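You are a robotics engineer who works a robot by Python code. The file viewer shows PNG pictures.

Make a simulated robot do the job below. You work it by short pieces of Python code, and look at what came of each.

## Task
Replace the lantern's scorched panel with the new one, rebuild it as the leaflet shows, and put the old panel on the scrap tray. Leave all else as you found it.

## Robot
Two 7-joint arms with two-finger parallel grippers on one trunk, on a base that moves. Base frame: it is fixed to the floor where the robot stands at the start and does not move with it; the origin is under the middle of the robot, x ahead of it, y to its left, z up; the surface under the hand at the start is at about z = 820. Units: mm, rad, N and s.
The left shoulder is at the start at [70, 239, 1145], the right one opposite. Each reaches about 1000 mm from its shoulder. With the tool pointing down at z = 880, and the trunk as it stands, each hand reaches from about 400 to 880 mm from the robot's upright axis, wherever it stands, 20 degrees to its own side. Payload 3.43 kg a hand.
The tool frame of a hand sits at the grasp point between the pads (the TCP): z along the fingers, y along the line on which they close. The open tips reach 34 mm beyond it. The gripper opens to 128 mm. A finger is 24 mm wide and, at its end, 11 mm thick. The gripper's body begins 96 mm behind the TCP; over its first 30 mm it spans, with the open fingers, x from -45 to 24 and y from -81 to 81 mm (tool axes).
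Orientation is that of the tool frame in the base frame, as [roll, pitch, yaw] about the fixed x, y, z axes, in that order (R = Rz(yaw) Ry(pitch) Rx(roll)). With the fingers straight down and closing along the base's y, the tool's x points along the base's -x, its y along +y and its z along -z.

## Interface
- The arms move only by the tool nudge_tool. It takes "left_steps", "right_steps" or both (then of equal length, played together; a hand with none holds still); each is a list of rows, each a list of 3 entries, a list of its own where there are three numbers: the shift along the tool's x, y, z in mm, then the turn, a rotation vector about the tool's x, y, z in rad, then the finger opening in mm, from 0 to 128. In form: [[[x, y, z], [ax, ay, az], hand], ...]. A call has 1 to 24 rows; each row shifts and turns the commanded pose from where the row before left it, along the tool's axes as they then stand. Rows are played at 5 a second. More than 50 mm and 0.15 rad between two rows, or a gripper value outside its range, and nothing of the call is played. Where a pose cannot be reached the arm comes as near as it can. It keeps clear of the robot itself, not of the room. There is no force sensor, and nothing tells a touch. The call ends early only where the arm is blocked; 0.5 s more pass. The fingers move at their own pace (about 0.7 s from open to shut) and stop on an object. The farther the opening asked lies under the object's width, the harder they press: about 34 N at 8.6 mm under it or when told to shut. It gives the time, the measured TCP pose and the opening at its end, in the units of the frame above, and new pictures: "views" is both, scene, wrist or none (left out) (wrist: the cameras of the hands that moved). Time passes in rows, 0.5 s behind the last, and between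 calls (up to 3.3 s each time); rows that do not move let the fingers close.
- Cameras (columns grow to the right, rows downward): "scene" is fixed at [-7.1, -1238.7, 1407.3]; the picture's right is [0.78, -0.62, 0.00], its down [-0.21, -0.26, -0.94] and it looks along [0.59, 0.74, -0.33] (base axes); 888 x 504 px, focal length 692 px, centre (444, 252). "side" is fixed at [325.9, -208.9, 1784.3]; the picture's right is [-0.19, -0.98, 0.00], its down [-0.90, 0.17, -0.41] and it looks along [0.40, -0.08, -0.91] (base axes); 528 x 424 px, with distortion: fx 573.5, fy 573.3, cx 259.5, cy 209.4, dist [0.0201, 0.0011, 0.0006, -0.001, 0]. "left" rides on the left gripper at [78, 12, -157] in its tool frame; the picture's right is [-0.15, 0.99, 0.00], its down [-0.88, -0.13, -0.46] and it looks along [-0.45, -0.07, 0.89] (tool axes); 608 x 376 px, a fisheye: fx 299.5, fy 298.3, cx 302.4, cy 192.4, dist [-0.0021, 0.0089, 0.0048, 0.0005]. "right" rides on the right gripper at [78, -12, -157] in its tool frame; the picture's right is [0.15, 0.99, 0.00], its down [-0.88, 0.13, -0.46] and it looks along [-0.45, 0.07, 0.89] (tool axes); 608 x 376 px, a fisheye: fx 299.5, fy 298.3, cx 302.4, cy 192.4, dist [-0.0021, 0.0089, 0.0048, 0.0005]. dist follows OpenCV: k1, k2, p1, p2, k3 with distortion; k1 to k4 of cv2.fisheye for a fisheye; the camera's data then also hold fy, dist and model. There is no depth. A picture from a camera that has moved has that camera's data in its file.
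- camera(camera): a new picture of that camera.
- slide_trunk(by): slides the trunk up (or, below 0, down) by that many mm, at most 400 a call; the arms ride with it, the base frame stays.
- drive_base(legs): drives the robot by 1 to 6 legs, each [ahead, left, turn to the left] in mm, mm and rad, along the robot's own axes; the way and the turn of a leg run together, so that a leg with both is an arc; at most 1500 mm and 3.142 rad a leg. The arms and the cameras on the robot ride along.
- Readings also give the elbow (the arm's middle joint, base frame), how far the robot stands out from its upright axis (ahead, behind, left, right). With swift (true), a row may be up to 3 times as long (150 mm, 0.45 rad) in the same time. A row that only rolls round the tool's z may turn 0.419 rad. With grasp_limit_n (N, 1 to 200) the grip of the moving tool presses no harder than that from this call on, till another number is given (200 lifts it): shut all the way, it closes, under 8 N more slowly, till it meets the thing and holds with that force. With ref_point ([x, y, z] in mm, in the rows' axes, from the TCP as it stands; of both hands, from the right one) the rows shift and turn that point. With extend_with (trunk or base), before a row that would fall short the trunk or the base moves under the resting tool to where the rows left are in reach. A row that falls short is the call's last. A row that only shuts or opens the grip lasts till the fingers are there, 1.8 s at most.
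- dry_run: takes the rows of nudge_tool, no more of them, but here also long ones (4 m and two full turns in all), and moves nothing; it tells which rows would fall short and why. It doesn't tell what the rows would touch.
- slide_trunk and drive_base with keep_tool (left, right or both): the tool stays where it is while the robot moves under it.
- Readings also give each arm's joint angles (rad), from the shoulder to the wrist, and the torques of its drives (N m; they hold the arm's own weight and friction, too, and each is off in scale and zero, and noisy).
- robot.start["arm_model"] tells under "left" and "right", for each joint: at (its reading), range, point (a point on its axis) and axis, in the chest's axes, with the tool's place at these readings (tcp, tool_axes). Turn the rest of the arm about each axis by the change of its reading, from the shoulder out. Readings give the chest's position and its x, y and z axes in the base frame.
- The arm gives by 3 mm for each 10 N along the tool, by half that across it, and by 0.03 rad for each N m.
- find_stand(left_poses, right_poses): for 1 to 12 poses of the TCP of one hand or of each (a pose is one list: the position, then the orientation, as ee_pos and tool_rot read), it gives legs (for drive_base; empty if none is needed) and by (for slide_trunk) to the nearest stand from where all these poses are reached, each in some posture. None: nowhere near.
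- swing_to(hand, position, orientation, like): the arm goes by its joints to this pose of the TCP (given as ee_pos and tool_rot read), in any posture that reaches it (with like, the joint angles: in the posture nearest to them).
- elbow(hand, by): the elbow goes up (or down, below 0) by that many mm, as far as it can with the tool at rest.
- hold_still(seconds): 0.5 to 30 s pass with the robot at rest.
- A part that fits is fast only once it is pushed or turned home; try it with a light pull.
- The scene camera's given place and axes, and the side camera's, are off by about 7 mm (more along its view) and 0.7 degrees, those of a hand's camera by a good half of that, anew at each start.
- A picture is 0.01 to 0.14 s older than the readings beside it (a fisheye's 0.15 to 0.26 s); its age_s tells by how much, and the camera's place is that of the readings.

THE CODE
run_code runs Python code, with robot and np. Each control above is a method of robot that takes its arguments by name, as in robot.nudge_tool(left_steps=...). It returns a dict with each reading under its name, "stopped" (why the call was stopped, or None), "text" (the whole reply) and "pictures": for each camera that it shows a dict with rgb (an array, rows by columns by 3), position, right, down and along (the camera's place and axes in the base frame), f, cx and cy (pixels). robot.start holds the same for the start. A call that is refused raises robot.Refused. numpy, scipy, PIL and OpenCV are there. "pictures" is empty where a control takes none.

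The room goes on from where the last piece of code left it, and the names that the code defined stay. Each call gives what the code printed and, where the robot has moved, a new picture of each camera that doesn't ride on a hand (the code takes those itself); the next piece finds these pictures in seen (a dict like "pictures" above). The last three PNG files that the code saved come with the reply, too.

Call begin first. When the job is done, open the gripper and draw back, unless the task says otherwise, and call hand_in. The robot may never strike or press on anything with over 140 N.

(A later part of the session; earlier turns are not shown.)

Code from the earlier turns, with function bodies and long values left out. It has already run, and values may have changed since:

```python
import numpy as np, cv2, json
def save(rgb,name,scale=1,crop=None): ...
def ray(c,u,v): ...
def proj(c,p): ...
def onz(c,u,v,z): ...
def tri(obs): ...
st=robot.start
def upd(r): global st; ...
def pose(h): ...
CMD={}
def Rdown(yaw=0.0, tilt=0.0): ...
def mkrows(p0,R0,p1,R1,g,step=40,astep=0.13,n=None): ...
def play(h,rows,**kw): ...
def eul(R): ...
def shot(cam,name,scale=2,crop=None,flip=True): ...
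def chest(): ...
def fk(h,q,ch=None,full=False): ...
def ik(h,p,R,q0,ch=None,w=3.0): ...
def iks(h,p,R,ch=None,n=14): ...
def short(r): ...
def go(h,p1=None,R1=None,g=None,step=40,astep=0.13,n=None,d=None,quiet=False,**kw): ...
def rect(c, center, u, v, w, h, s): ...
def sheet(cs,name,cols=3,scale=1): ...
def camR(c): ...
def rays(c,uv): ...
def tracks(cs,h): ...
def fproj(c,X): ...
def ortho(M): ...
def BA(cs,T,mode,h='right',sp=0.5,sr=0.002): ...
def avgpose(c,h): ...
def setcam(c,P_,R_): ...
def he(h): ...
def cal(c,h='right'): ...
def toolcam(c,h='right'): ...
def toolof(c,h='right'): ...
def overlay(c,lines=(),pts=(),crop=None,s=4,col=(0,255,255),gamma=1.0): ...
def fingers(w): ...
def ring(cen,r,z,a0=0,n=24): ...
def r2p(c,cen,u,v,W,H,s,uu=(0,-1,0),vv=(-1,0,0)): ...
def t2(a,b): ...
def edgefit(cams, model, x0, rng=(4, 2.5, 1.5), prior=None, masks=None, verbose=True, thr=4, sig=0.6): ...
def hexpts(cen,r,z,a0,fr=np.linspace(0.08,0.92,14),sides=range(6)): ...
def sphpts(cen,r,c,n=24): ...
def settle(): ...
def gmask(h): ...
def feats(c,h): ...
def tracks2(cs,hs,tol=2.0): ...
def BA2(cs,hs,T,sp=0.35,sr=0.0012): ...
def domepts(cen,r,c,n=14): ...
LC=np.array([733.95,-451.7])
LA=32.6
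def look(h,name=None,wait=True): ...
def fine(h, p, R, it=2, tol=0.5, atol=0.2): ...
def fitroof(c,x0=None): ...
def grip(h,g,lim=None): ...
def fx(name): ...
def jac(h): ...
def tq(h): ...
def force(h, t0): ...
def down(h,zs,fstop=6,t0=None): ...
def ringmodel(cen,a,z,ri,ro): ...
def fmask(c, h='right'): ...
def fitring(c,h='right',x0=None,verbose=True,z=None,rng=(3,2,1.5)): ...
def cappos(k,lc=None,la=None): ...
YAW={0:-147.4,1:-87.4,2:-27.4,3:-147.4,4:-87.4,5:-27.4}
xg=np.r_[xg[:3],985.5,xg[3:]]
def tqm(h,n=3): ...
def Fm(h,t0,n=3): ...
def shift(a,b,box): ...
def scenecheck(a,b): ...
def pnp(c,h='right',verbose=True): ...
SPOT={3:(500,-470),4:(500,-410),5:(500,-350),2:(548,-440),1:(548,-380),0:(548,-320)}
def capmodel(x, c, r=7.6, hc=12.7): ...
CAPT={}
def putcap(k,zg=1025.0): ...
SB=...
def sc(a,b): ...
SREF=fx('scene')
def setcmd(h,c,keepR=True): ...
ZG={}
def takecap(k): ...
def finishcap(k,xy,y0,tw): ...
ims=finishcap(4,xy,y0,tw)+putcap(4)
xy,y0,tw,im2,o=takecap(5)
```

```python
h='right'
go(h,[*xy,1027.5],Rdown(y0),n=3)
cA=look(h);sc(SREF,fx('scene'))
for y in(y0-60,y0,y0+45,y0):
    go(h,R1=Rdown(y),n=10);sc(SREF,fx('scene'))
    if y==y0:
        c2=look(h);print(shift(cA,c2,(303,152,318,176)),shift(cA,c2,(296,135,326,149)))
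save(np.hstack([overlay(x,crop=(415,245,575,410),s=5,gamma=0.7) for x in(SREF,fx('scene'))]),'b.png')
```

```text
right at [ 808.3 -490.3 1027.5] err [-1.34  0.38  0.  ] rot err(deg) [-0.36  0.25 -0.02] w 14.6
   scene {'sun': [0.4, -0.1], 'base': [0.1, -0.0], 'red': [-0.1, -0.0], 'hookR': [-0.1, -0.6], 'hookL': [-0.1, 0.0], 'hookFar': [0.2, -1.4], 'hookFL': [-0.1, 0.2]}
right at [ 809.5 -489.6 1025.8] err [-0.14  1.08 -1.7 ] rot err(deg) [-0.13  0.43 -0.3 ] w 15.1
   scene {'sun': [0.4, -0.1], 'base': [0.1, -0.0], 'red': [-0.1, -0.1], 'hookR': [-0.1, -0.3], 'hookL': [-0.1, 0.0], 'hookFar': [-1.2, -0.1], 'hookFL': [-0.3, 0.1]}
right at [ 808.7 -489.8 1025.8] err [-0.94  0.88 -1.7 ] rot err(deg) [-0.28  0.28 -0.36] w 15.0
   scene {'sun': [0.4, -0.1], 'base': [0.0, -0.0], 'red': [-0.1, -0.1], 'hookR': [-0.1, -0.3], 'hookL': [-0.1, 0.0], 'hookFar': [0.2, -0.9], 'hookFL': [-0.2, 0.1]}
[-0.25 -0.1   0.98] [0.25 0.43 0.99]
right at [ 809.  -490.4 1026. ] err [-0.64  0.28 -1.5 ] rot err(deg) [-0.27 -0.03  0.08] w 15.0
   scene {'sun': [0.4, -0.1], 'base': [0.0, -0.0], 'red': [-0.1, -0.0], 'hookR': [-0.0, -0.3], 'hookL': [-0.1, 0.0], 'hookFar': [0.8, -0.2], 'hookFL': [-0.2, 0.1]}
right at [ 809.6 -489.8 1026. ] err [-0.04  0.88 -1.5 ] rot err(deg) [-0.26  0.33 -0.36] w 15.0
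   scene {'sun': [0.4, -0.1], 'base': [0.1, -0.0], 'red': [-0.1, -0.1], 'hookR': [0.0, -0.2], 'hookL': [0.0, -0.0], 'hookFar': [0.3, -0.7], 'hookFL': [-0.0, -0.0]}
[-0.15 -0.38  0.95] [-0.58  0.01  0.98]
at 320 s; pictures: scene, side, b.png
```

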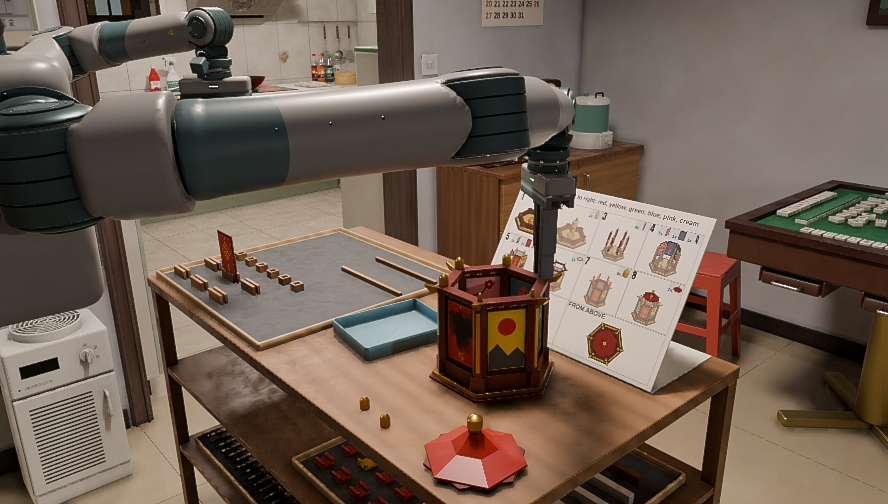

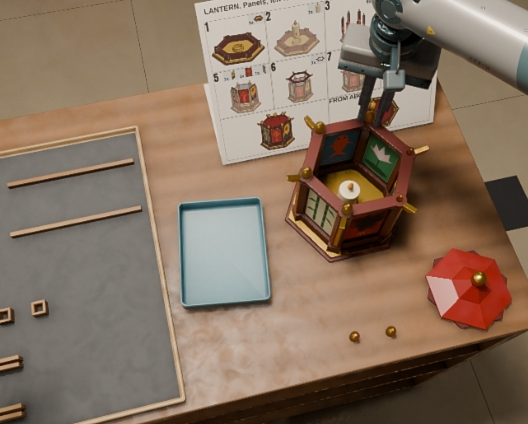

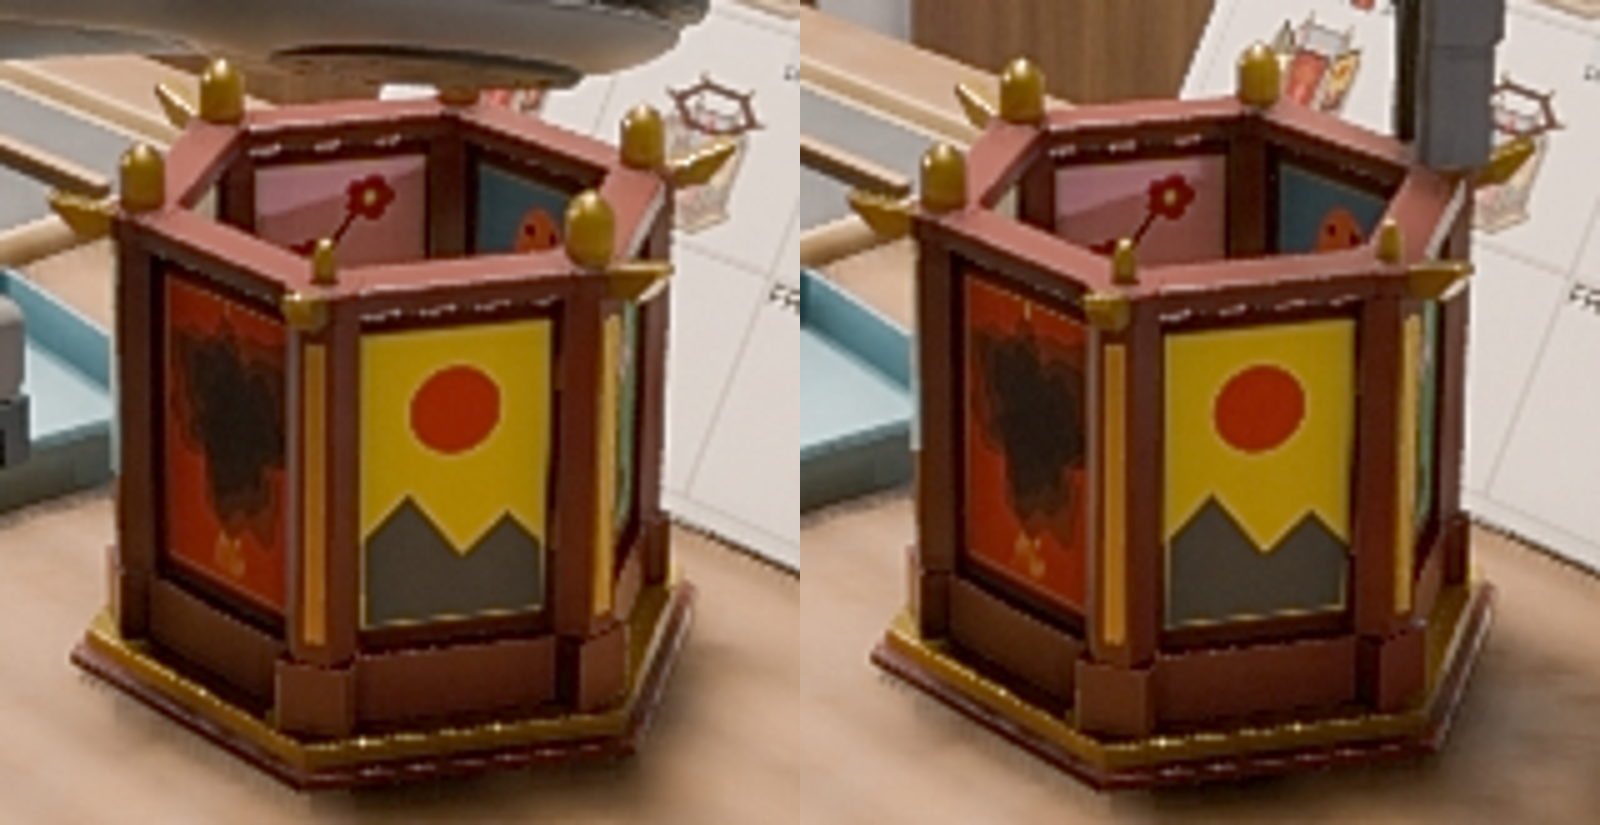

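```python
go(h,[*xy,1024.5],n=2);sc(SREF,fx('scene'))
grip(h,34);go(h,[*xy,1080],step=15);sc(SREF,fx('scene'))
def boxes(h,w):
    cy=-14 if h=='right' else 12
    B=[((-12,w/2,10),(12,w/2+11,34)),((-12,-w/2-11,10),(12,-w/2,34)),((-13,w/2,-96),(13,w/2+21,10)),((-13,-w/2-21,-96),(13,-w/2,10)),
       ((-45,-81,-126),(24,81,-96)),((-50,-78,-170),(35,78,-126)),((-55,-55,-300),(55,55,-170)),((55,cy-25,-195),(105,cy+25,-140)),((30,cy-12,-200),(70,cy+12,-170))]
    return [(np.array(a,float),np.array(b,float)) for a,b in B]
def surf(a,b,d=6):
    ax=[np.linspace(a[i],b[i],max(2,int((b[i]-a[i])/d)+2)) for i in range(3)]
    G=np.stack(np.meshgrid(*ax,indexing='ij'),-1).reshape(-1,3)
    return G[(np.isclose(G,a)|np.isclose(G,b)).any(1)]
def dist(h,p,R,w,pts):
    L=(pts-p)@R;return np.array([np.linalg.norm(np.maximum(0,np.maximum(a-L,L-b)),axis=1).min() for a,b in boxes(h,w)])
def hand_pts(h,p,R,w): return np.vstack([surf(a,b) for a,b in boxes(h,w)])@R.T+p
def lantern_pts(caps):
    o=[]
    for k in range(6):
        c_=cappos(k);u=(c_-LC)/85.15
        if k in caps:
            for z,r_ in((990,7.6),(999,7.6),(1003,6.2),(1006.5,1)): o.append(ring(c_,r_,z,0,10))
        else: o.append(ring(c_,3.5,998,0,6))
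        o.append([[*(LC+u*r_),z] for r_,z in((100,987),(110,991),(122,997))])
    return np.vstack(o)
def presspose(pt,yaw,tilt):
    R=Rdown(yaw,tilt);return np.array([*pt,986.0])-R@[12,0,34],R
def barpt(k,j,s): 
    a=cappos(k);b=cappos(j);pt=a+(b-a)/85.15*s;m=(a+b)/2-LC;return pt-2*m/np.linalg.norm(m)
PLAN={5:(0,48,-87.4,48,-87.4),0:(1,48,-27.4,48,-27.4),1:(2,48,-20,52,-40),2:(1,48,-87.4,52,-80)}
caps={0,1,2,5}
for k,(j,s_,yl,tl,yr) in PLAN.items():
    p,R=presspose(barpt(k,j,s_),yl,tl);pr=np.r_[cappos(k),1024.5]
    print(k,'left tcp',p,'to lantern',dist('left',p,R,0,lantern_pts(caps)).min().round(1))
    for yr_ in np.arange(-270,41,30):
        print('   ',yr_,min(dist('left',p,R,0,hand_pts('right',pr+[0,0,dz],Rdown(yr_),34)).min() for dz in(0,30)).round(0),end=';')
    print()
    for o in iks('left',p,R,n=10): print('    ',o[0],round(o[1],2),o[2])
    caps.discard(k)
```

```text
right at [ 809.2 -489.6 1025.9] err [-0.44  1.08  1.4 ] rot err(deg) [-0.31  0.23 -0.36] w 15.0
   scene {'sun': [0.4, -0.1], 'base': [0.0, -0.0], 'red': [-0.1, -0.0], 'hookR': [-0.1, -0.2], 'hookL': [0.0, 0.0], 'hookFar': [0.2, -0.8], 'hookFL': [-0.1, -0.0]}
grip right 33.9 [ 808.7 -489.  1023. ]
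right at [ 808.4 -490.1 1078.9] err [-1.24  0.58 -1.1 ] rot err(deg) [-0.16  0.15 -0.25] w 33.9
   scene {'sun': [0.4, -0.1], 'base': [0.0, -0.0], 'red': [-0.1, -0.1], 'hookR': [-0.1, 0.1], 'hookL': [0.0, 0.0], 'hookFar': [-0.0, -0.5], 'hookFL': [-0.0, -0.1]}
5 left tcp [ 804.59 -425.81 1017.67] to lantern 7.2
    -270 20.0;    -240 12.0;    -210 2.0;    -180 4.0;    -150 2.0;    -120 8.0;    -90 20.0;    -60 12.0;    -30 2.0;    0 4.0;    30 2.0;
     [ 1.42  0.03 -1.53  0.86 -1.06  0.91  2.19] 0.43 [ 545.45  -26.13 1204.75]
     [ 1.28  0.   -1.16  0.86  1.7  -1.08 -0.89] 0.4 [ 534.87  -37.23 1157.75]
0 left tcp [ 746.85 -377.58 1017.67] to lantern 7.1
    -270 2.0;    -240 8.0;    -210 20.0;    -180 12.0;    -150 2.0;    -120 4.0;    -90 2.0;    -60 8.0;    -30 20.0;    0 12.0;    30 2.0;
     [ 1.29  0.18 -1.47  1.69  0.57 -1.23  1.12] 0.58 [ 533.19   35.72 1156.11]
     [ 1.53  0.16 -1.78  1.69 -2.48  1.06 -1.77] 0.38 [ 548.33   31.24 1245.29]
1 left tcp [ 672.49 -387.55 1016.39] to lantern 1.3
    -270 0.0;    -240 0.0;    -210 2.0;    -180 10.0;    -150 10.0;    -120 10.0;    -90 0.0;    -60 0.0;    -30 2.0;    0 10.0;    30 20.0;
     [ 1.32  0.12 -1.6   1.9   0.41 -1.48  1.46] 0.52 [ 536.34   12.03 1161.11]
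     [ 1.09  0.1  -1.36  1.9   0.28 -1.57  1.2 ] 0.44 [ 505.62    3.79 1078.44]
     [ 1.59  0.07 -1.9   1.9  -2.61  1.32 -1.37] 0.26 [ 550.81   -7.37 1268.1 ]
2 left tcp [ 698.99 -368.95 1016.39] to lantern 7.0
    -270 3.0;    -240 0.0;    -210 0.0;    -180 7.0;    -150 12.0;    -120 11.0;    -90 3.0;    -60 0.0;    -30 0.0;    0 7.0;    30 6.0;
     [ 1.12  0.3  -1.15  1.51  1.55 -0.99 -0.55] 0.71 [ 503.34   91.73 1100.67]
     [ 1.61  0.32 -1.93  1.51 -0.83  0.44  2.29] 0.64 [ 537.74   97.41 1272.39]
     [ 1.9   0.11 -2.47  1.51 -2.51 -0.39 -2.01] 0.1 [ 534.57   18.43 1383.96]
at 323 s; pictures: scene, side
```

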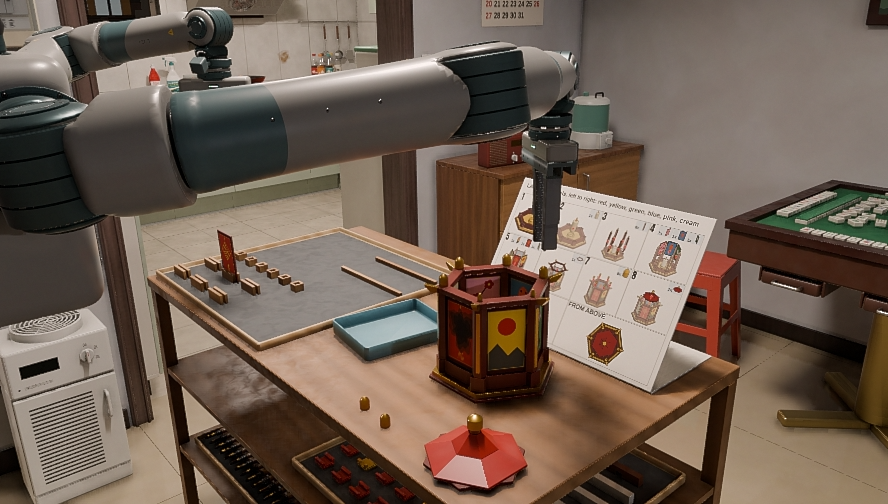

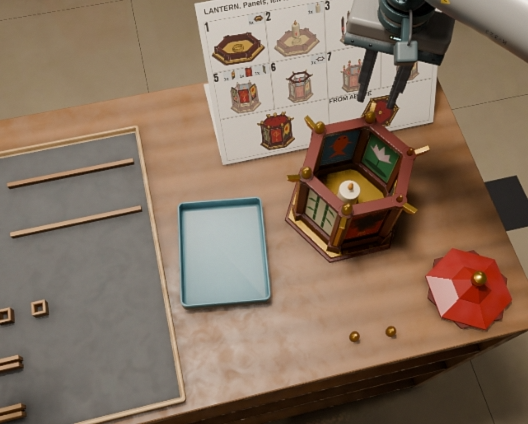

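```python
go('left',[600,60,1230],Rdown(20,0),g=0,grasp_limit_n=200)
Rp=Rdown(-87.4,48);pp=np.array([640,-60,1230.])
q,e,m=ik('left',pp,Rp,[1.28,0.3,-1.16,1.3,1.7,-1.08,-0.89]);print(q,e,m)
r=upd(robot.swing_to(hand='left',position=pp.tolist(),orientation=eul(Rp),like=q.tolist()));CMD.pop('left');print(st['left_joint angles'],pose('left')[0],short(r))
best={}
for k,j,caps in((1,2,{1,2}),(1,2,{1}),(2,1,{2}),(2,1,{1,2}),(2,3,{1,2})):
    out=[];LP=lantern_pts(caps)
    HP={yr:np.vstack([hand_pts('right',np.r_[cappos(k),1024.5+dz],Rdown(yr),34)[::3] for dz in(0,25)]) for yr in range(-180,31,30)}
    for s_ in(48,54):
      for yl in range(-150,41,20):
        for tl in(50,58,65):
            p,R=presspose(barpt(k,j,s_),yl,tl);dl=dist('left',p,R,0,LP).min()
            if dl<5: continue
            d,yr=max((dist('left',p,R,0,HP[yr]).min(),yr) for yr in HP)
            out.append((round(d),round(dl),s_,yl,tl,yr))
    print(k,j,caps,sorted(out,reverse=True)[:14])
```

```text
left at [ 600.6   58.  1229.9] err [ 0.6 -2.  -0.1] rot err(deg) [-0.15 -0.18  0.26] w 0.1
[ 1.41  0.92 -1.01  1.78  2.07 -1.34 -0.65] 0.010670382431269644 0.668116692585405
[1.524, 0.967, -1.182, 1.794, 2.143, -1.257, -0.688] [ 640.6  -59.4 1229.3] []
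1 2 {1, 2} [(24, 9, 54, -50, 65, 30), (21, 6, 48, 30, 50, -150), (18, 13, 48, -50, 65, 30), (17, 13, 54, -70, 65, 0), (17, 8, 54, -50, 58, 0), (15, 12, 48, -50, 58, 30), (13, 18, 48, -70, 65, 0), (10, 11, 54, -90, 65, -180), (7, 18, 48, -70, 58, 0), (6, 13, 54, -70, 58, 0), (5, 12, 48, -50, 50, 0), (5, 11, 48, -90, 65, 0), (5, 7, 54, -50, 50, -30), (2, 13, 54, -70, 50, -30)]
1 2 {1} [(29, 7, 54, 10, 50, -150), (27, 8, 54, 30, 50, -150), (25, 6, 48, 10, 58, -150), (24, 14, 54, -50, 65, 30), (24, 7, 48, 30, 58, -150), (23, 10, 48, 10, 50, -150), (23, 8, 48, -30, 65, 30), (21, 12, 48, 30, 50, -150), (21, 8, 48, -30, 58, 30), (20, 6, 48, -10, 50, 30), (18, 17, 48, -50, 65, 30), (17, 17, 54, -70, 65, 0), (17, 13, 54, -50, 58, 0), (15, 16, 48, -50, 58, 30)]
2 1 {2} [(28, 8, 54, -150, 50, 30), (27, 7, 54, -130, 50, 30), (24, 7, 48, -110, 50, -150), (24, 7, 48, -150, 58, 30), (24, 6, 48, -130, 58, 30), (23, 11, 54, -70, 65, -150), (23, 6, 48, -90, 65, -150), (22, 12, 48, -150, 50, 30), (22, 11, 48, -130, 50, 30), (21, 17, 54, -50, 65, -120), (21, 6, 48, -90, 58, -150), (19, 11, 54, -70, 58, -150), (17, 14, 48, -70, 65, -150), (16, 21, 48, -50, 65, -120)]
2 1 {1, 2} [(23, 7, 54, -70, 65, -150), (22, 6, 48, -150, 50, 30), (22, 5, 48, -130, 50, 30), (21, 13, 54, -50, 65, -120), (19, 6, 54, -70, 58, -150), (17, 10, 48, -70, 65, -150), (16, 19, 48, -50, 65, -120), (16, 10, 48, -70, 58, -150), (13, 11, 54, -30, 65, -120), (10, 18, 48, -50, 58, -120), (10, 13, 54, -50, 58, -120), (8, 13, 48, -30, 65, -120), (8, 6, 54, -70, 50, -120), (6, 10, 48, -70, 50, -120)]
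2 3 {1, 2} [(24, 14, 54, 10, 65, -90), (23, 8, 48, 30, 65, -90), (20, 8, 48, 30, 58, -90), (18, 17, 48, 10, 65, -90), (16, 17, 54, -10, 65, -120), (14, 13, 54, 10, 58, -90), (13, 19, 48, -10, 65, -120), (13, 16, 48, 10, 58, -90), (10, 15, 54, -30, 65, -120), (10, 8, 48, 30, 50, -120), (6, 19, 48, -10, 58, -90), (6, 17, 54, -10, 58, -90), (6, 13, 54, 10, 50, -150), (5, 16, 48, 10, 50, -150)]
at 331 s; pictures: scene, side
```

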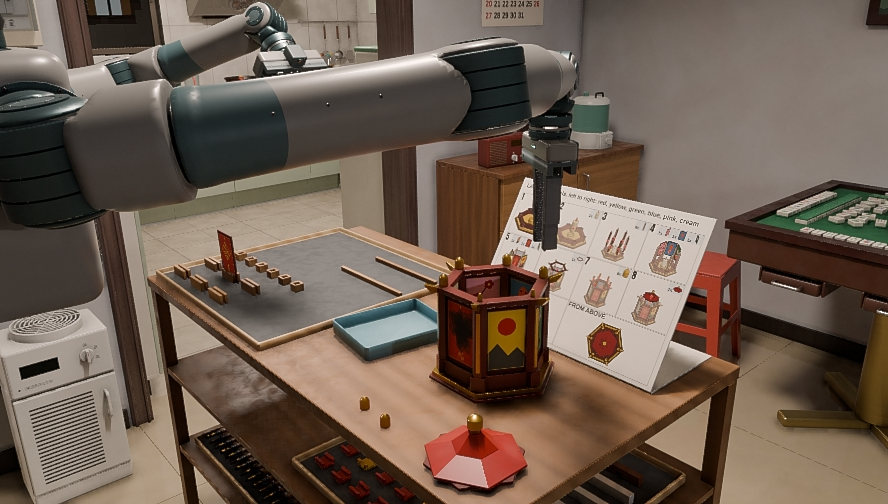

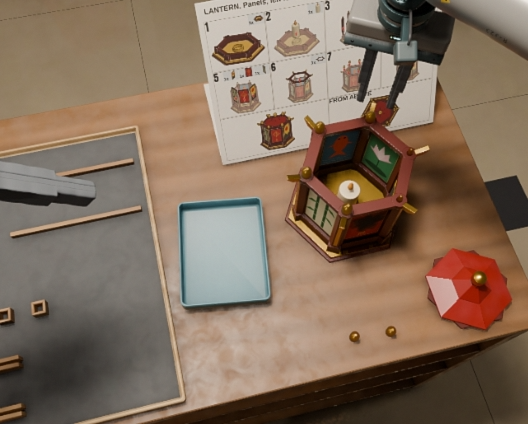

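```python
go('right',[810,-580,1100],Rdown(-87.4),quiet=True)
pP,RP=presspose(barpt(5,0,47),-87.4,48)
go('left',[790,-300,1110],RP,quiet=True)
go('left',pP+[0,0,30],RP,step=20)
c=fine('left',pP+[0,0,10],RP,it=2,tol=0.8,atol=0.4)
x=fitring(c,'left')
save(overlay(c,[ring(LC,r_,985.5,LA,6) for r_ in xg[4:]],pts=[pP+RP@[12,0,34]],crop=(150,40,460,280),s=4),'a.png')
cr=look('right');save(overlay(cr,crop=(150,0,460,240),s=4),'b.png')
```

```text
left at [ 804.  -428.5 1049.1] err [-0.64 -1.69  1.43] rot err(deg) [ 0.04 -0.02 -0.04] w 0.1
  fine left err [-1.05 -2.01 22.2 ] [ 0.2   0.02 -0.03]
  fine left err [ 0.04  1.21 -0.05] [-0.2   0.38 -0.03]
  fine left err [-0.57  0.35 -0.54] [-0.08 -0.26 -0.03]
fit [ 733.6  -451.92   33.46] n 108 med 0.56 sd [0.16 0.13 0.34]
at 342 s; pictures: scene, side, a.png, b.png
```

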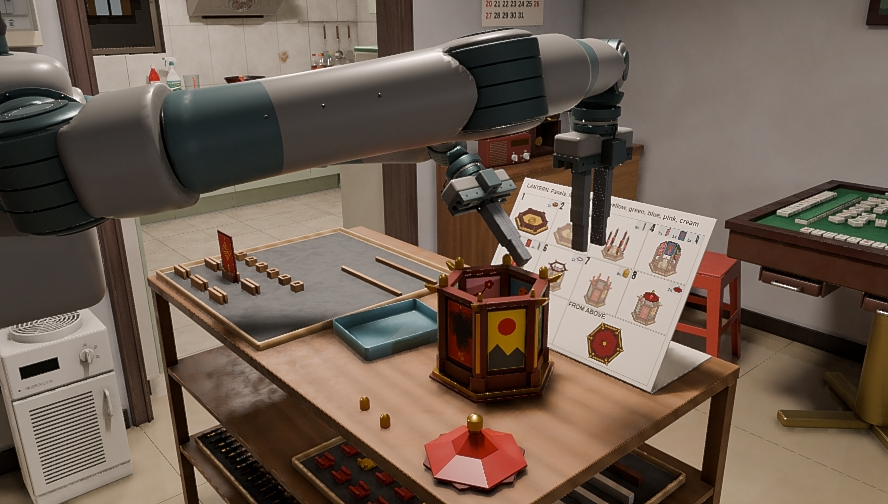

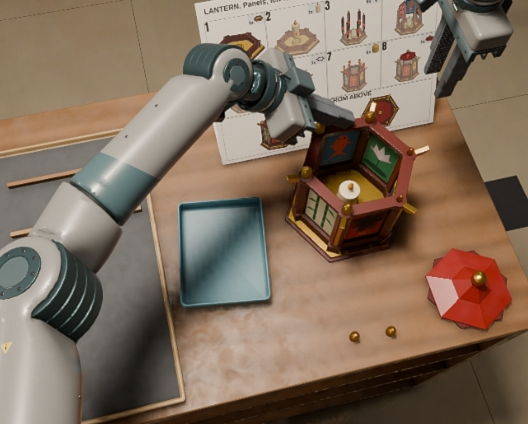

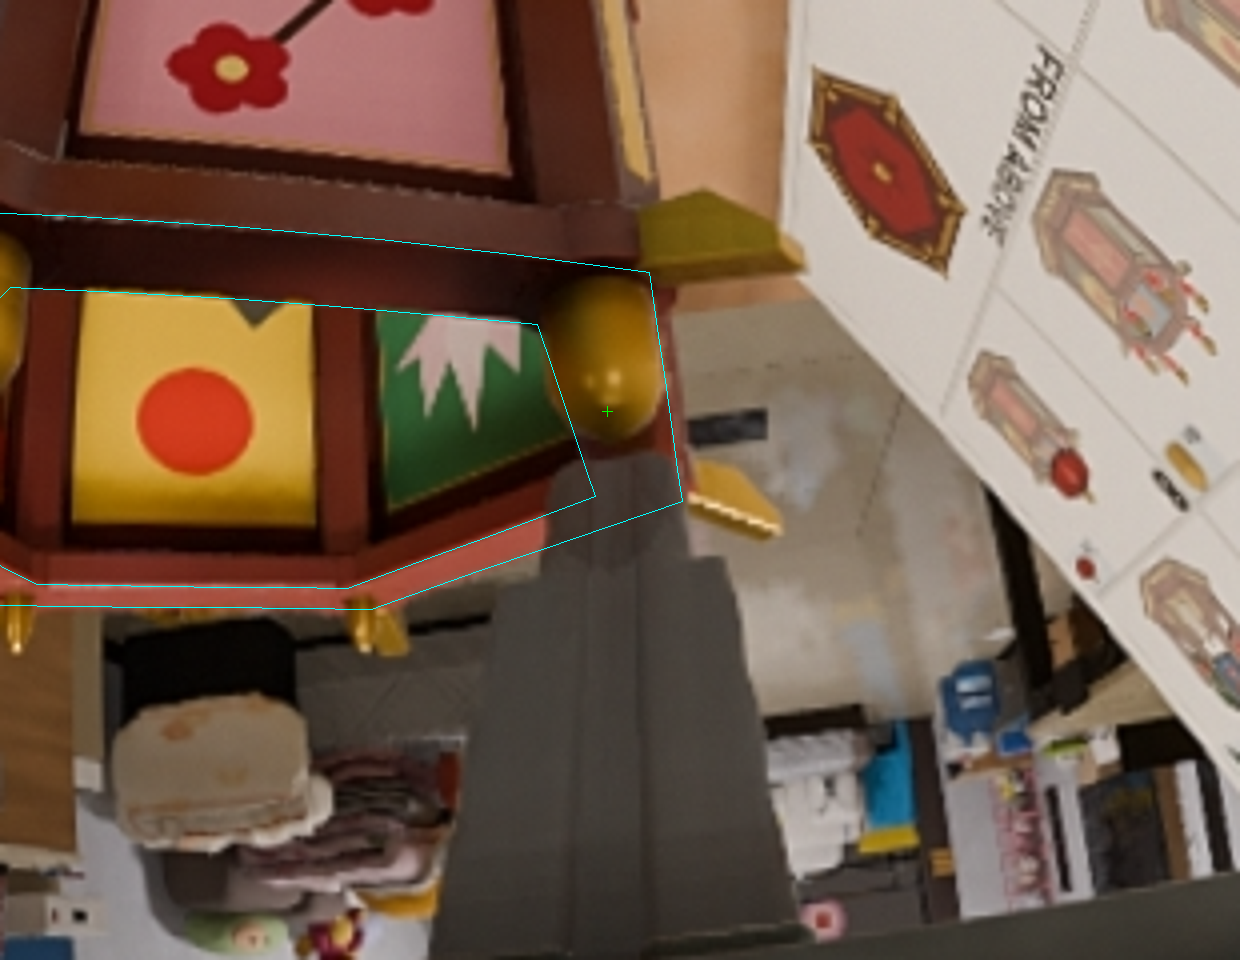

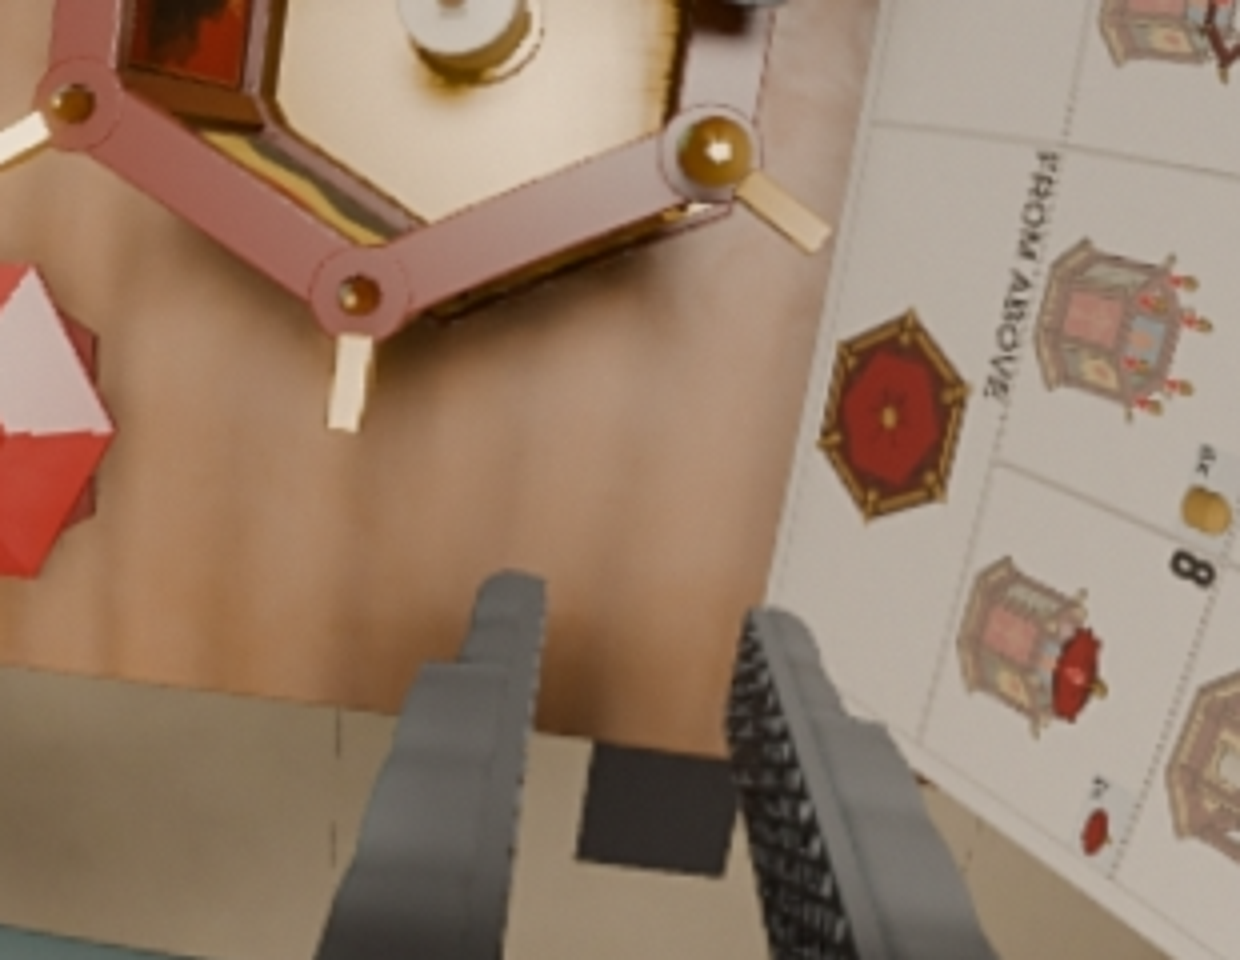

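```python
def press(pP,target=7):
    go('left',pP+[0,0,4],quiet=True,step=3);t0=tqm('left')
    for dz in np.arange(1,-7.1,-1.3):
        go('left',pP+[0,0,dz],quiet=True,step=1.5);F=Fm('left',t0,2);print('  press',round(dz,1),pose('left')[0]-pP,F)
        if F[2]<-target: break
    return t0
tL=press(pP);sc(SREF,fx('scene'))
def oncap(k,y0,frm=None):
    h='right';xy=cappos(k)
    go(h,[*xy,1062],Rdown(y0),g=34,quiet=True,step=20)
    go(h,[*xy,1044],quiet=True,step=10)
    c=pnp(look(h),verbose=False);x=fitring(c);setcmd(h,c)
    xy=(xy+cappos(k,x[:2],x[2]))/2
    go(h,[*xy,1024.5],quiet=True,step=7)
    c=pnp(look(h),verbose=False);print('  at cap',toolof(c)[0]-[*xy,1024.5]);ZG[k]=toolof(c)[0][2]
    return xy,c
xy,c=oncap(5,-87.4)
print(Fm('left',tL))
save(overlay(c,crop=(150,0,460,240),s=4),'b.png')
```

```text
press 1.0 [0.86 0.21 0.63] [ 0.1 -0.4 -1.1]
  press -0.3 [0.96 0.31 0.53] [-0.3 -0.1 -2.8]
  press -1.6 [ 1.06  0.61 -1.07] [-0.1 -1.  -6.3]
  press -2.9 [ 1.16  0.51 -1.07] [-0.2 -0.5 -8. ]
   scene {'sun': [0.4, -0.1], 'base': [-0.0, 0.0], 'red': [-0.1, -0.0], 'hookR': [0.0, 0.2], 'hookL': [0.0, 0.0], 'hookFar': [0.1, 0.0], 'hookFL': [-0.0, -0.4]}
fit [ 734.28 -451.6    32.65] n 87 med 0.29 sd [0.11 0.11 0.25]
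  at cap [-0.3  -0.12  2.27]
[-0.2 -0.5 -7.3]
at 357 s; pictures: scene, side, b.png
```

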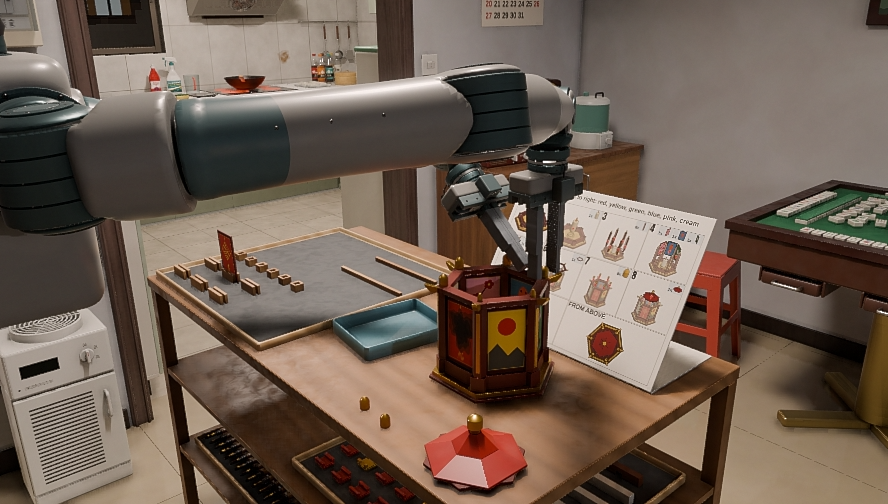

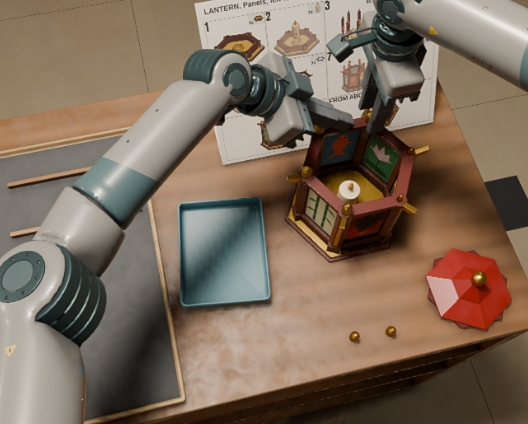

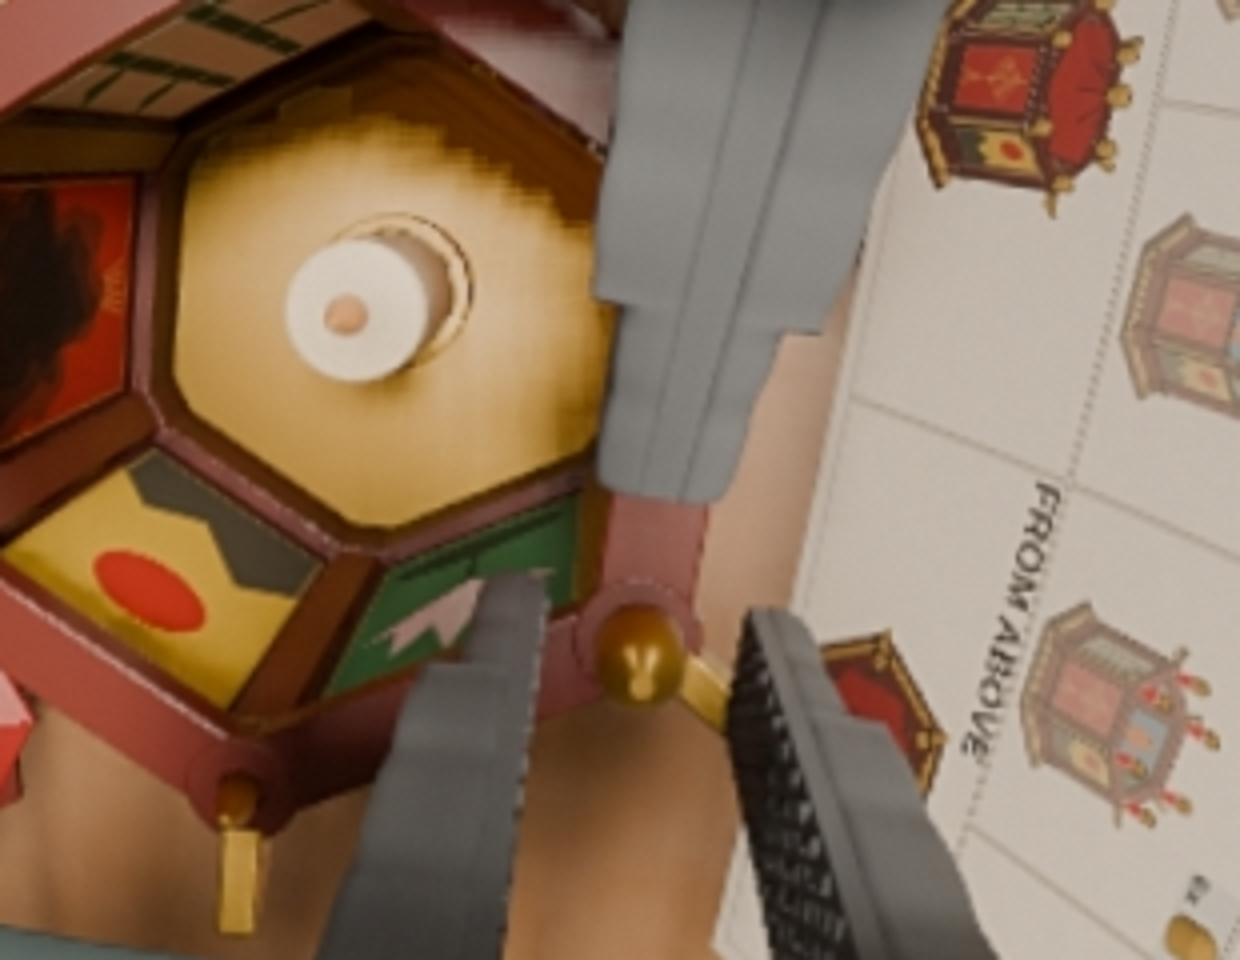

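```python
def pullcap(k,xy,y0,tL,tw=12):
    h='right';grip(h,0,25);c1=look(h);t0=tqm(h,2);ZG[k]=toolof(pnp(c1,verbose=False))[0][2]
    if not 13<st['right_gripper_width']<17: raise RuntimeError('grip')
    z=CMD[h][0][2];ok=False
    for dz in(2.5,5,7.5):
        go(h,[*xy,z+dz-1.2],Rdown(y0+tw),n=4,quiet=True);go(h,[*xy,z+dz],Rdown(y0),n=4,quiet=True);c2=look(h)
        a=shift(c1,c2,(296,133,326,149));b=shift(c1,c2,(303,152,318,176))
        print('  dz',dz,'cap',b,'ring',a,'F',Fm(h,t0,2),'FL',Fm('left',tL,2),'z',toolof(c2)[0][2].round(1));sc(SREF,fx('scene'))
        if a is not None and a[1]<-2.0: ok=True;break
    ims=[overlay(x,crop=(250,90,370,210),s=4) for x in(c1,c2)]
    if ok:
        go(h,[*xy,z+12],Rdown(y0+tw),n=5,quiet=True);go(h,[*xy,z+17],Rdown(y0),n=5,quiet=True);go(h,[*xy,1052],n=4,quiet=True)
        sc(SREF,fx('scene'));ims.append(overlay(look(h),crop=(250,90,370,210),s=4))
    return ok,ims
go('right',[*xy,1025.5],quiet=True)
ok,ims=pullcap(5,xy,-87.4,tL);print(ok);sheet(ims,'a.png')
```

```text
grip right 14.2 [ 808.9 -489.5 1025.1]
  dz 2.5 cap [0.08 0.01 0.97] ring [0.23 0.2  1.  ] F [ 0.4 -0.5  4.6] FL [ 0.2 -0.1 -8.2] z 1025.7
   scene {'sun': [0.4, -0.1], 'base': [0.1, 0.0], 'red': [-0.1, -0.1], 'hookR': [0.2, -0.1], 'hookL': [0.1, -0.0], 'hookFar': [-0.5, -0.1], 'hookFL': [0.2, -0.3]}
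  dz 5 cap [-0.07  0.14  0.99] ring [ 0.26 -0.28  0.99] F [-0.6  0.6 -0.6] FL [ 0.1 -0.4 -7.9] z 1030.1
   scene {'sun': [0.4, -0.1], 'base': [0.1, -0.0], 'red': [-0.1, -0.0], 'hookR': [0.2, -0.1], 'hookL': [-0.0, -0.0], 'hookFar': [-0.4, -0.1], 'hookFL': [-0.0, -0.4]}
  dz 7.5 cap [-0.09  0.18  0.98] ring [ 0.15 -0.67  0.99] F [ 0.1  0.8 -0.4] FL [-0.4 -0.2 -7.5] z 1032.2
   scene {'sun': [0.4, -0.1], 'base': [0.1, -0.0], 'red': [-0.1, -0.0], 'hookR': [0.2, -0.1], 'hookL': [0.0, -0.0], 'hookFar': [-0.4, -0.2], 'hookFL': [-0.0, -0.4]}
False
at 376 s; pictures: scene, side, a.png
```

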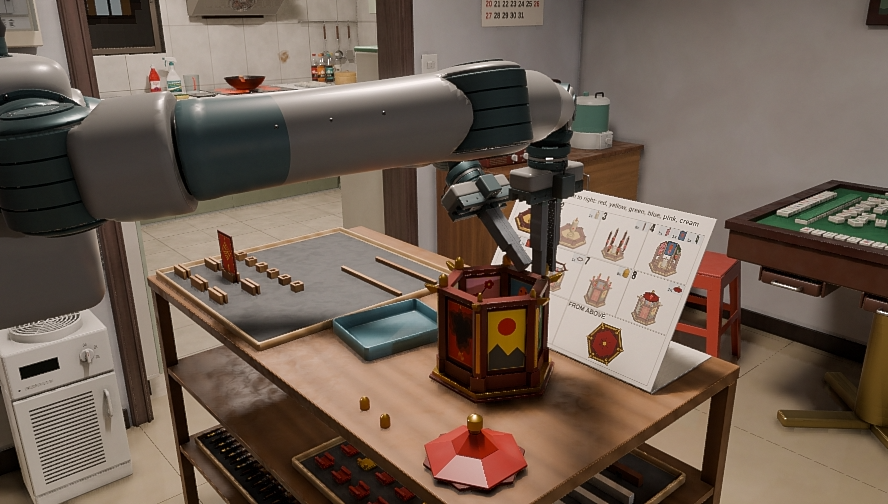

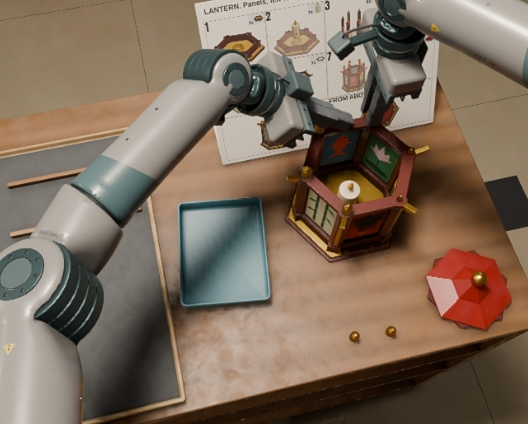

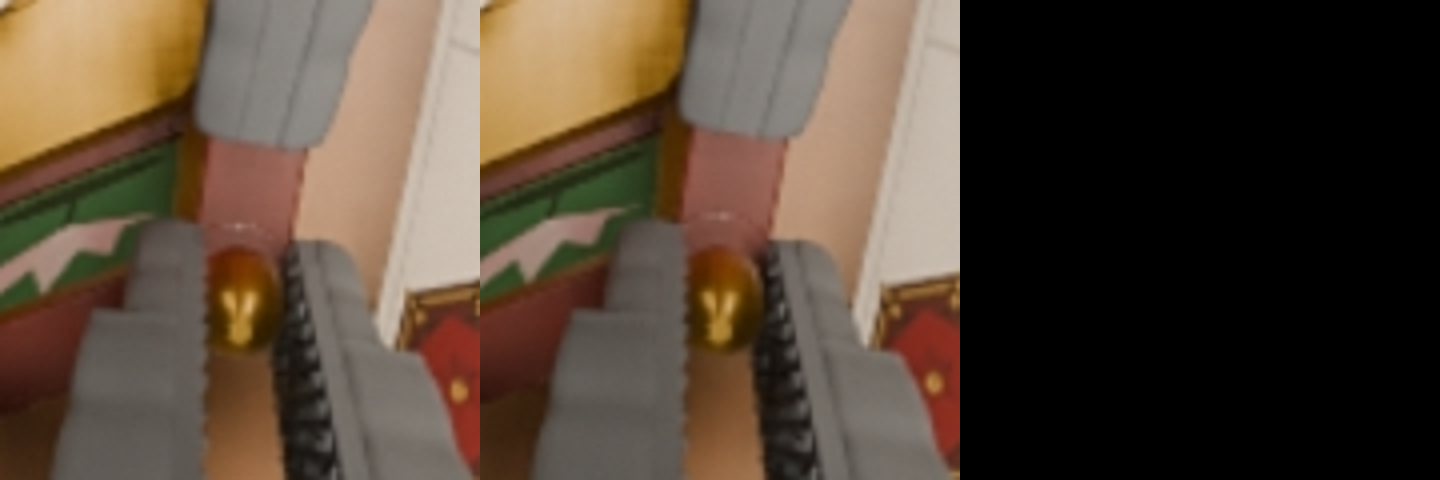

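```python
go('right',[*xy,1040],Rdown(-87.4+12),n=5,quiet=True);go('right',[*xy,1055],Rdown(-87.4),n=6,quiet=True);sc(SREF,fx('scene'))
ims=[overlay(look('right'),crop=(250,90,370,210),s=4)]
go('right',[800,-540,1075],quiet=True,step=20)
go('left',pP+[0,0,8],quiet=True,step=3);go('left',pP+[0,40,60],quiet=True,step=15)
go('right',[600,-540,1075],Rdown(-30),quiet=True)
ims+=putcap(5);sheet(ims,'a.png',4);sc(SREF,fx('scene'))
```

```text
scene {'sun': [0.4, -0.1], 'base': [0.1, 0.0], 'red': [-0.1, -0.0], 'hookR': [0.1, 0.1], 'hookL': [-0.0, -0.0], 'hookFar': [0.1, -0.1], 'hookFL': [-0.0, -0.4]}
  z 860.0 861.5 [-0.1  0.8 -0.3]
  z 858.75 858.3 [-0.3 -0.4  0.2]
  z 857.5 858.7 [ 1.3  1.6 -3.3]
grip right 34.5 [ 499.5 -348.3  857.3]
  cap moved at release (px) [-0.21  0.84  0.8 ]
fit [ 499.56 -348.31] n 28 med 0.16 sd [0.2  0.12]
   scene {'sun': [0.4, -0.1], 'base': [0.0, 0.0], 'red': [-0.1, -0.0], 'hookR': [0.2, 0.2], 'hookL': [-0.0, -0.0], 'hookFar': [-0.5, 0.4], 'hookFL': [0.2, -0.4]}
at 400 s; pictures: scene, side, a.png
```

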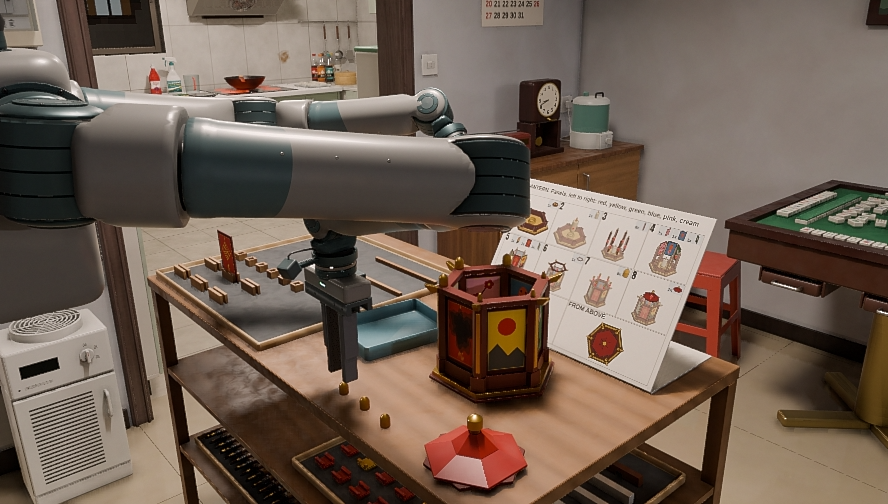

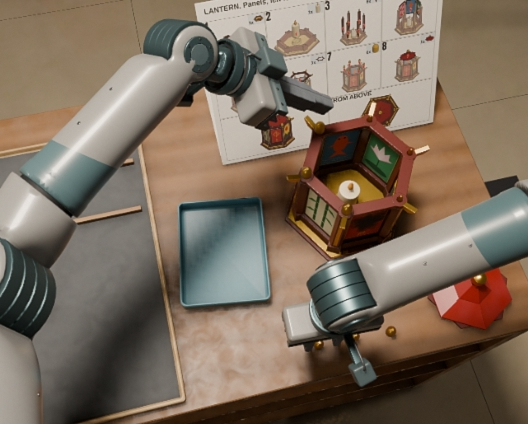

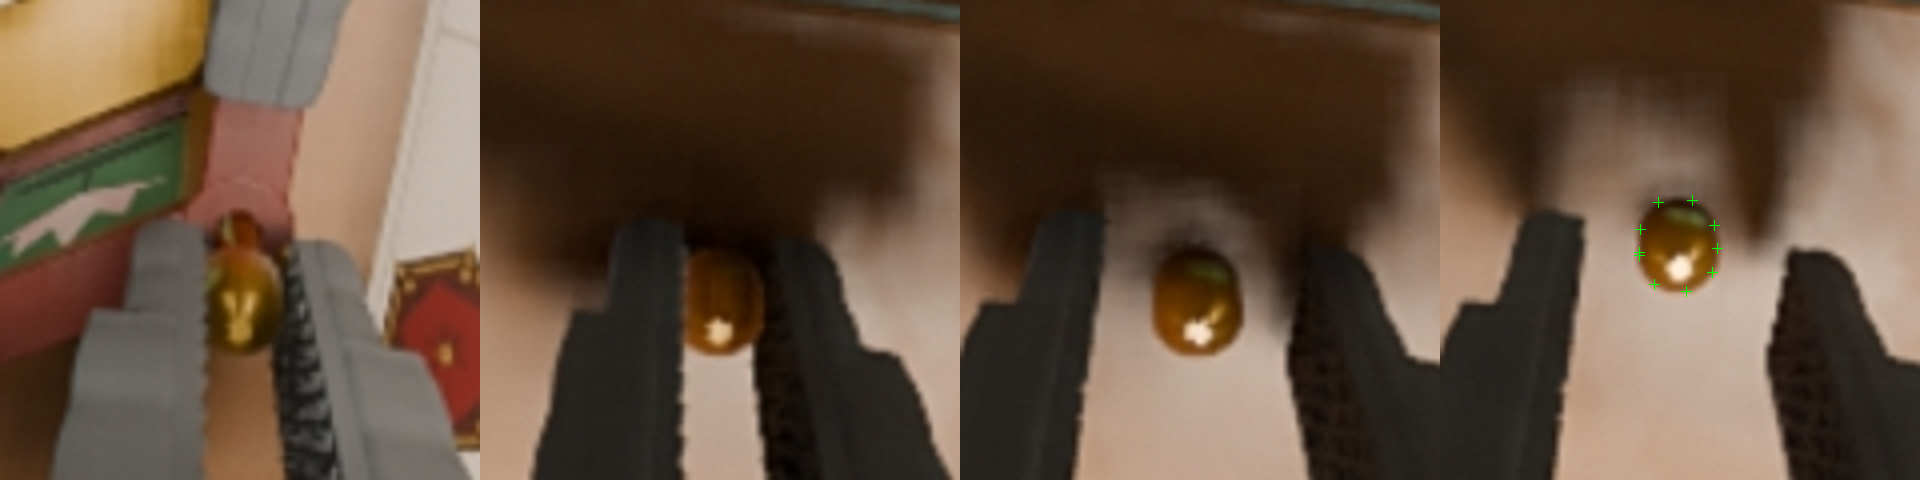

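```python
go('right',d=[0,0,200],quiet=True,step=35)
go('right',[800,-560,1100],Rdown(-27.4),quiet=True)
pP,RP=presspose(barpt(0,1,47),-27.4,48)
go('left',pP+[0,0,60],RP,quiet=True,astep=0.1)
go('left',pP+[0,0,12],RP,step=15,quiet=True)
c=fine('left',pP+[0,0,10],RP,it=2,tol=0.9,atol=0.4)
save(overlay(c,[ring(LC,r_,985.5,LA,6) for r_ in xg[4:]],pts=[pP+RP@[12,0,34]],crop=(150,40,460,280),s=3),'a.png')
tL=press(pP);sc(SREF,fx('scene'))
def oncap(k,y0,zg=1025.5,g=28):
    h='right';xy=cappos(k)
    go(h,[*xy,1062],Rdown(y0),g=g,quiet=True,step=20)
    go(h,[*xy,1044],quiet=True,step=10)
    c=pnp(look(h),verbose=False);x=fitring(c);setcmd(h,c)
    xy=(xy+cappos(k,x[:2],x[2]))/2
    go(h,[*xy,zg],quiet=True,step=7)
    c=pnp(look(h),verbose=False);print('  at cap',toolof(c)[0]-[*xy,zg]);ZG[k]=toolof(c)[0][2]
    return xy,c
print(st['left_joint angles'],st['left_elbow'])
p,R=CMD['right'];print(robot.dry_run(right_steps=mkrows(p,R,[*cappos(0),1062],R,28))['text'])
```

```text
fine left err [-0.35  0.21  0.91] [-0.02 -0.33 -0.05]
  fine left err [-0.34  0.22  1.13] [-0.02 -0.34 -0.05]
  fine left err [ 0.53 -0.18 -0.46] [-0.01  0.39 -0.  ]
  press 1.0 [-0.83 -0.96  0.43] [ 1.7 -1.6 -1.8]
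  press -0.3 [-1.53 -0.86  0.33] [ 1.  -0.7 -4.8]
  press -1.6 [-1.13 -0.76  0.23] [-0.1  0.3 -6.5]
  press -2.9 [-0.73 -1.26  0.23] [ 1.1 -1.  -9. ]
   scene {'sun': [0.4, -0.1], 'base': [-0.1, 0.5], 'red': [-0.0, 0.0], 'hookR': [0.2, 0.2], 'hookL': [-0.1, -0.2], 'hookFar': [-0.4, 0.3], 'hookFL': [-0.2, -0.2]}
[1.391, 0.19, -1.592, 1.712, 0.609, -1.166, 1.227] [540.7, 40.9, 1194.5]
every row is in reach
at 420 s; pictures: scene, side, a.png
```

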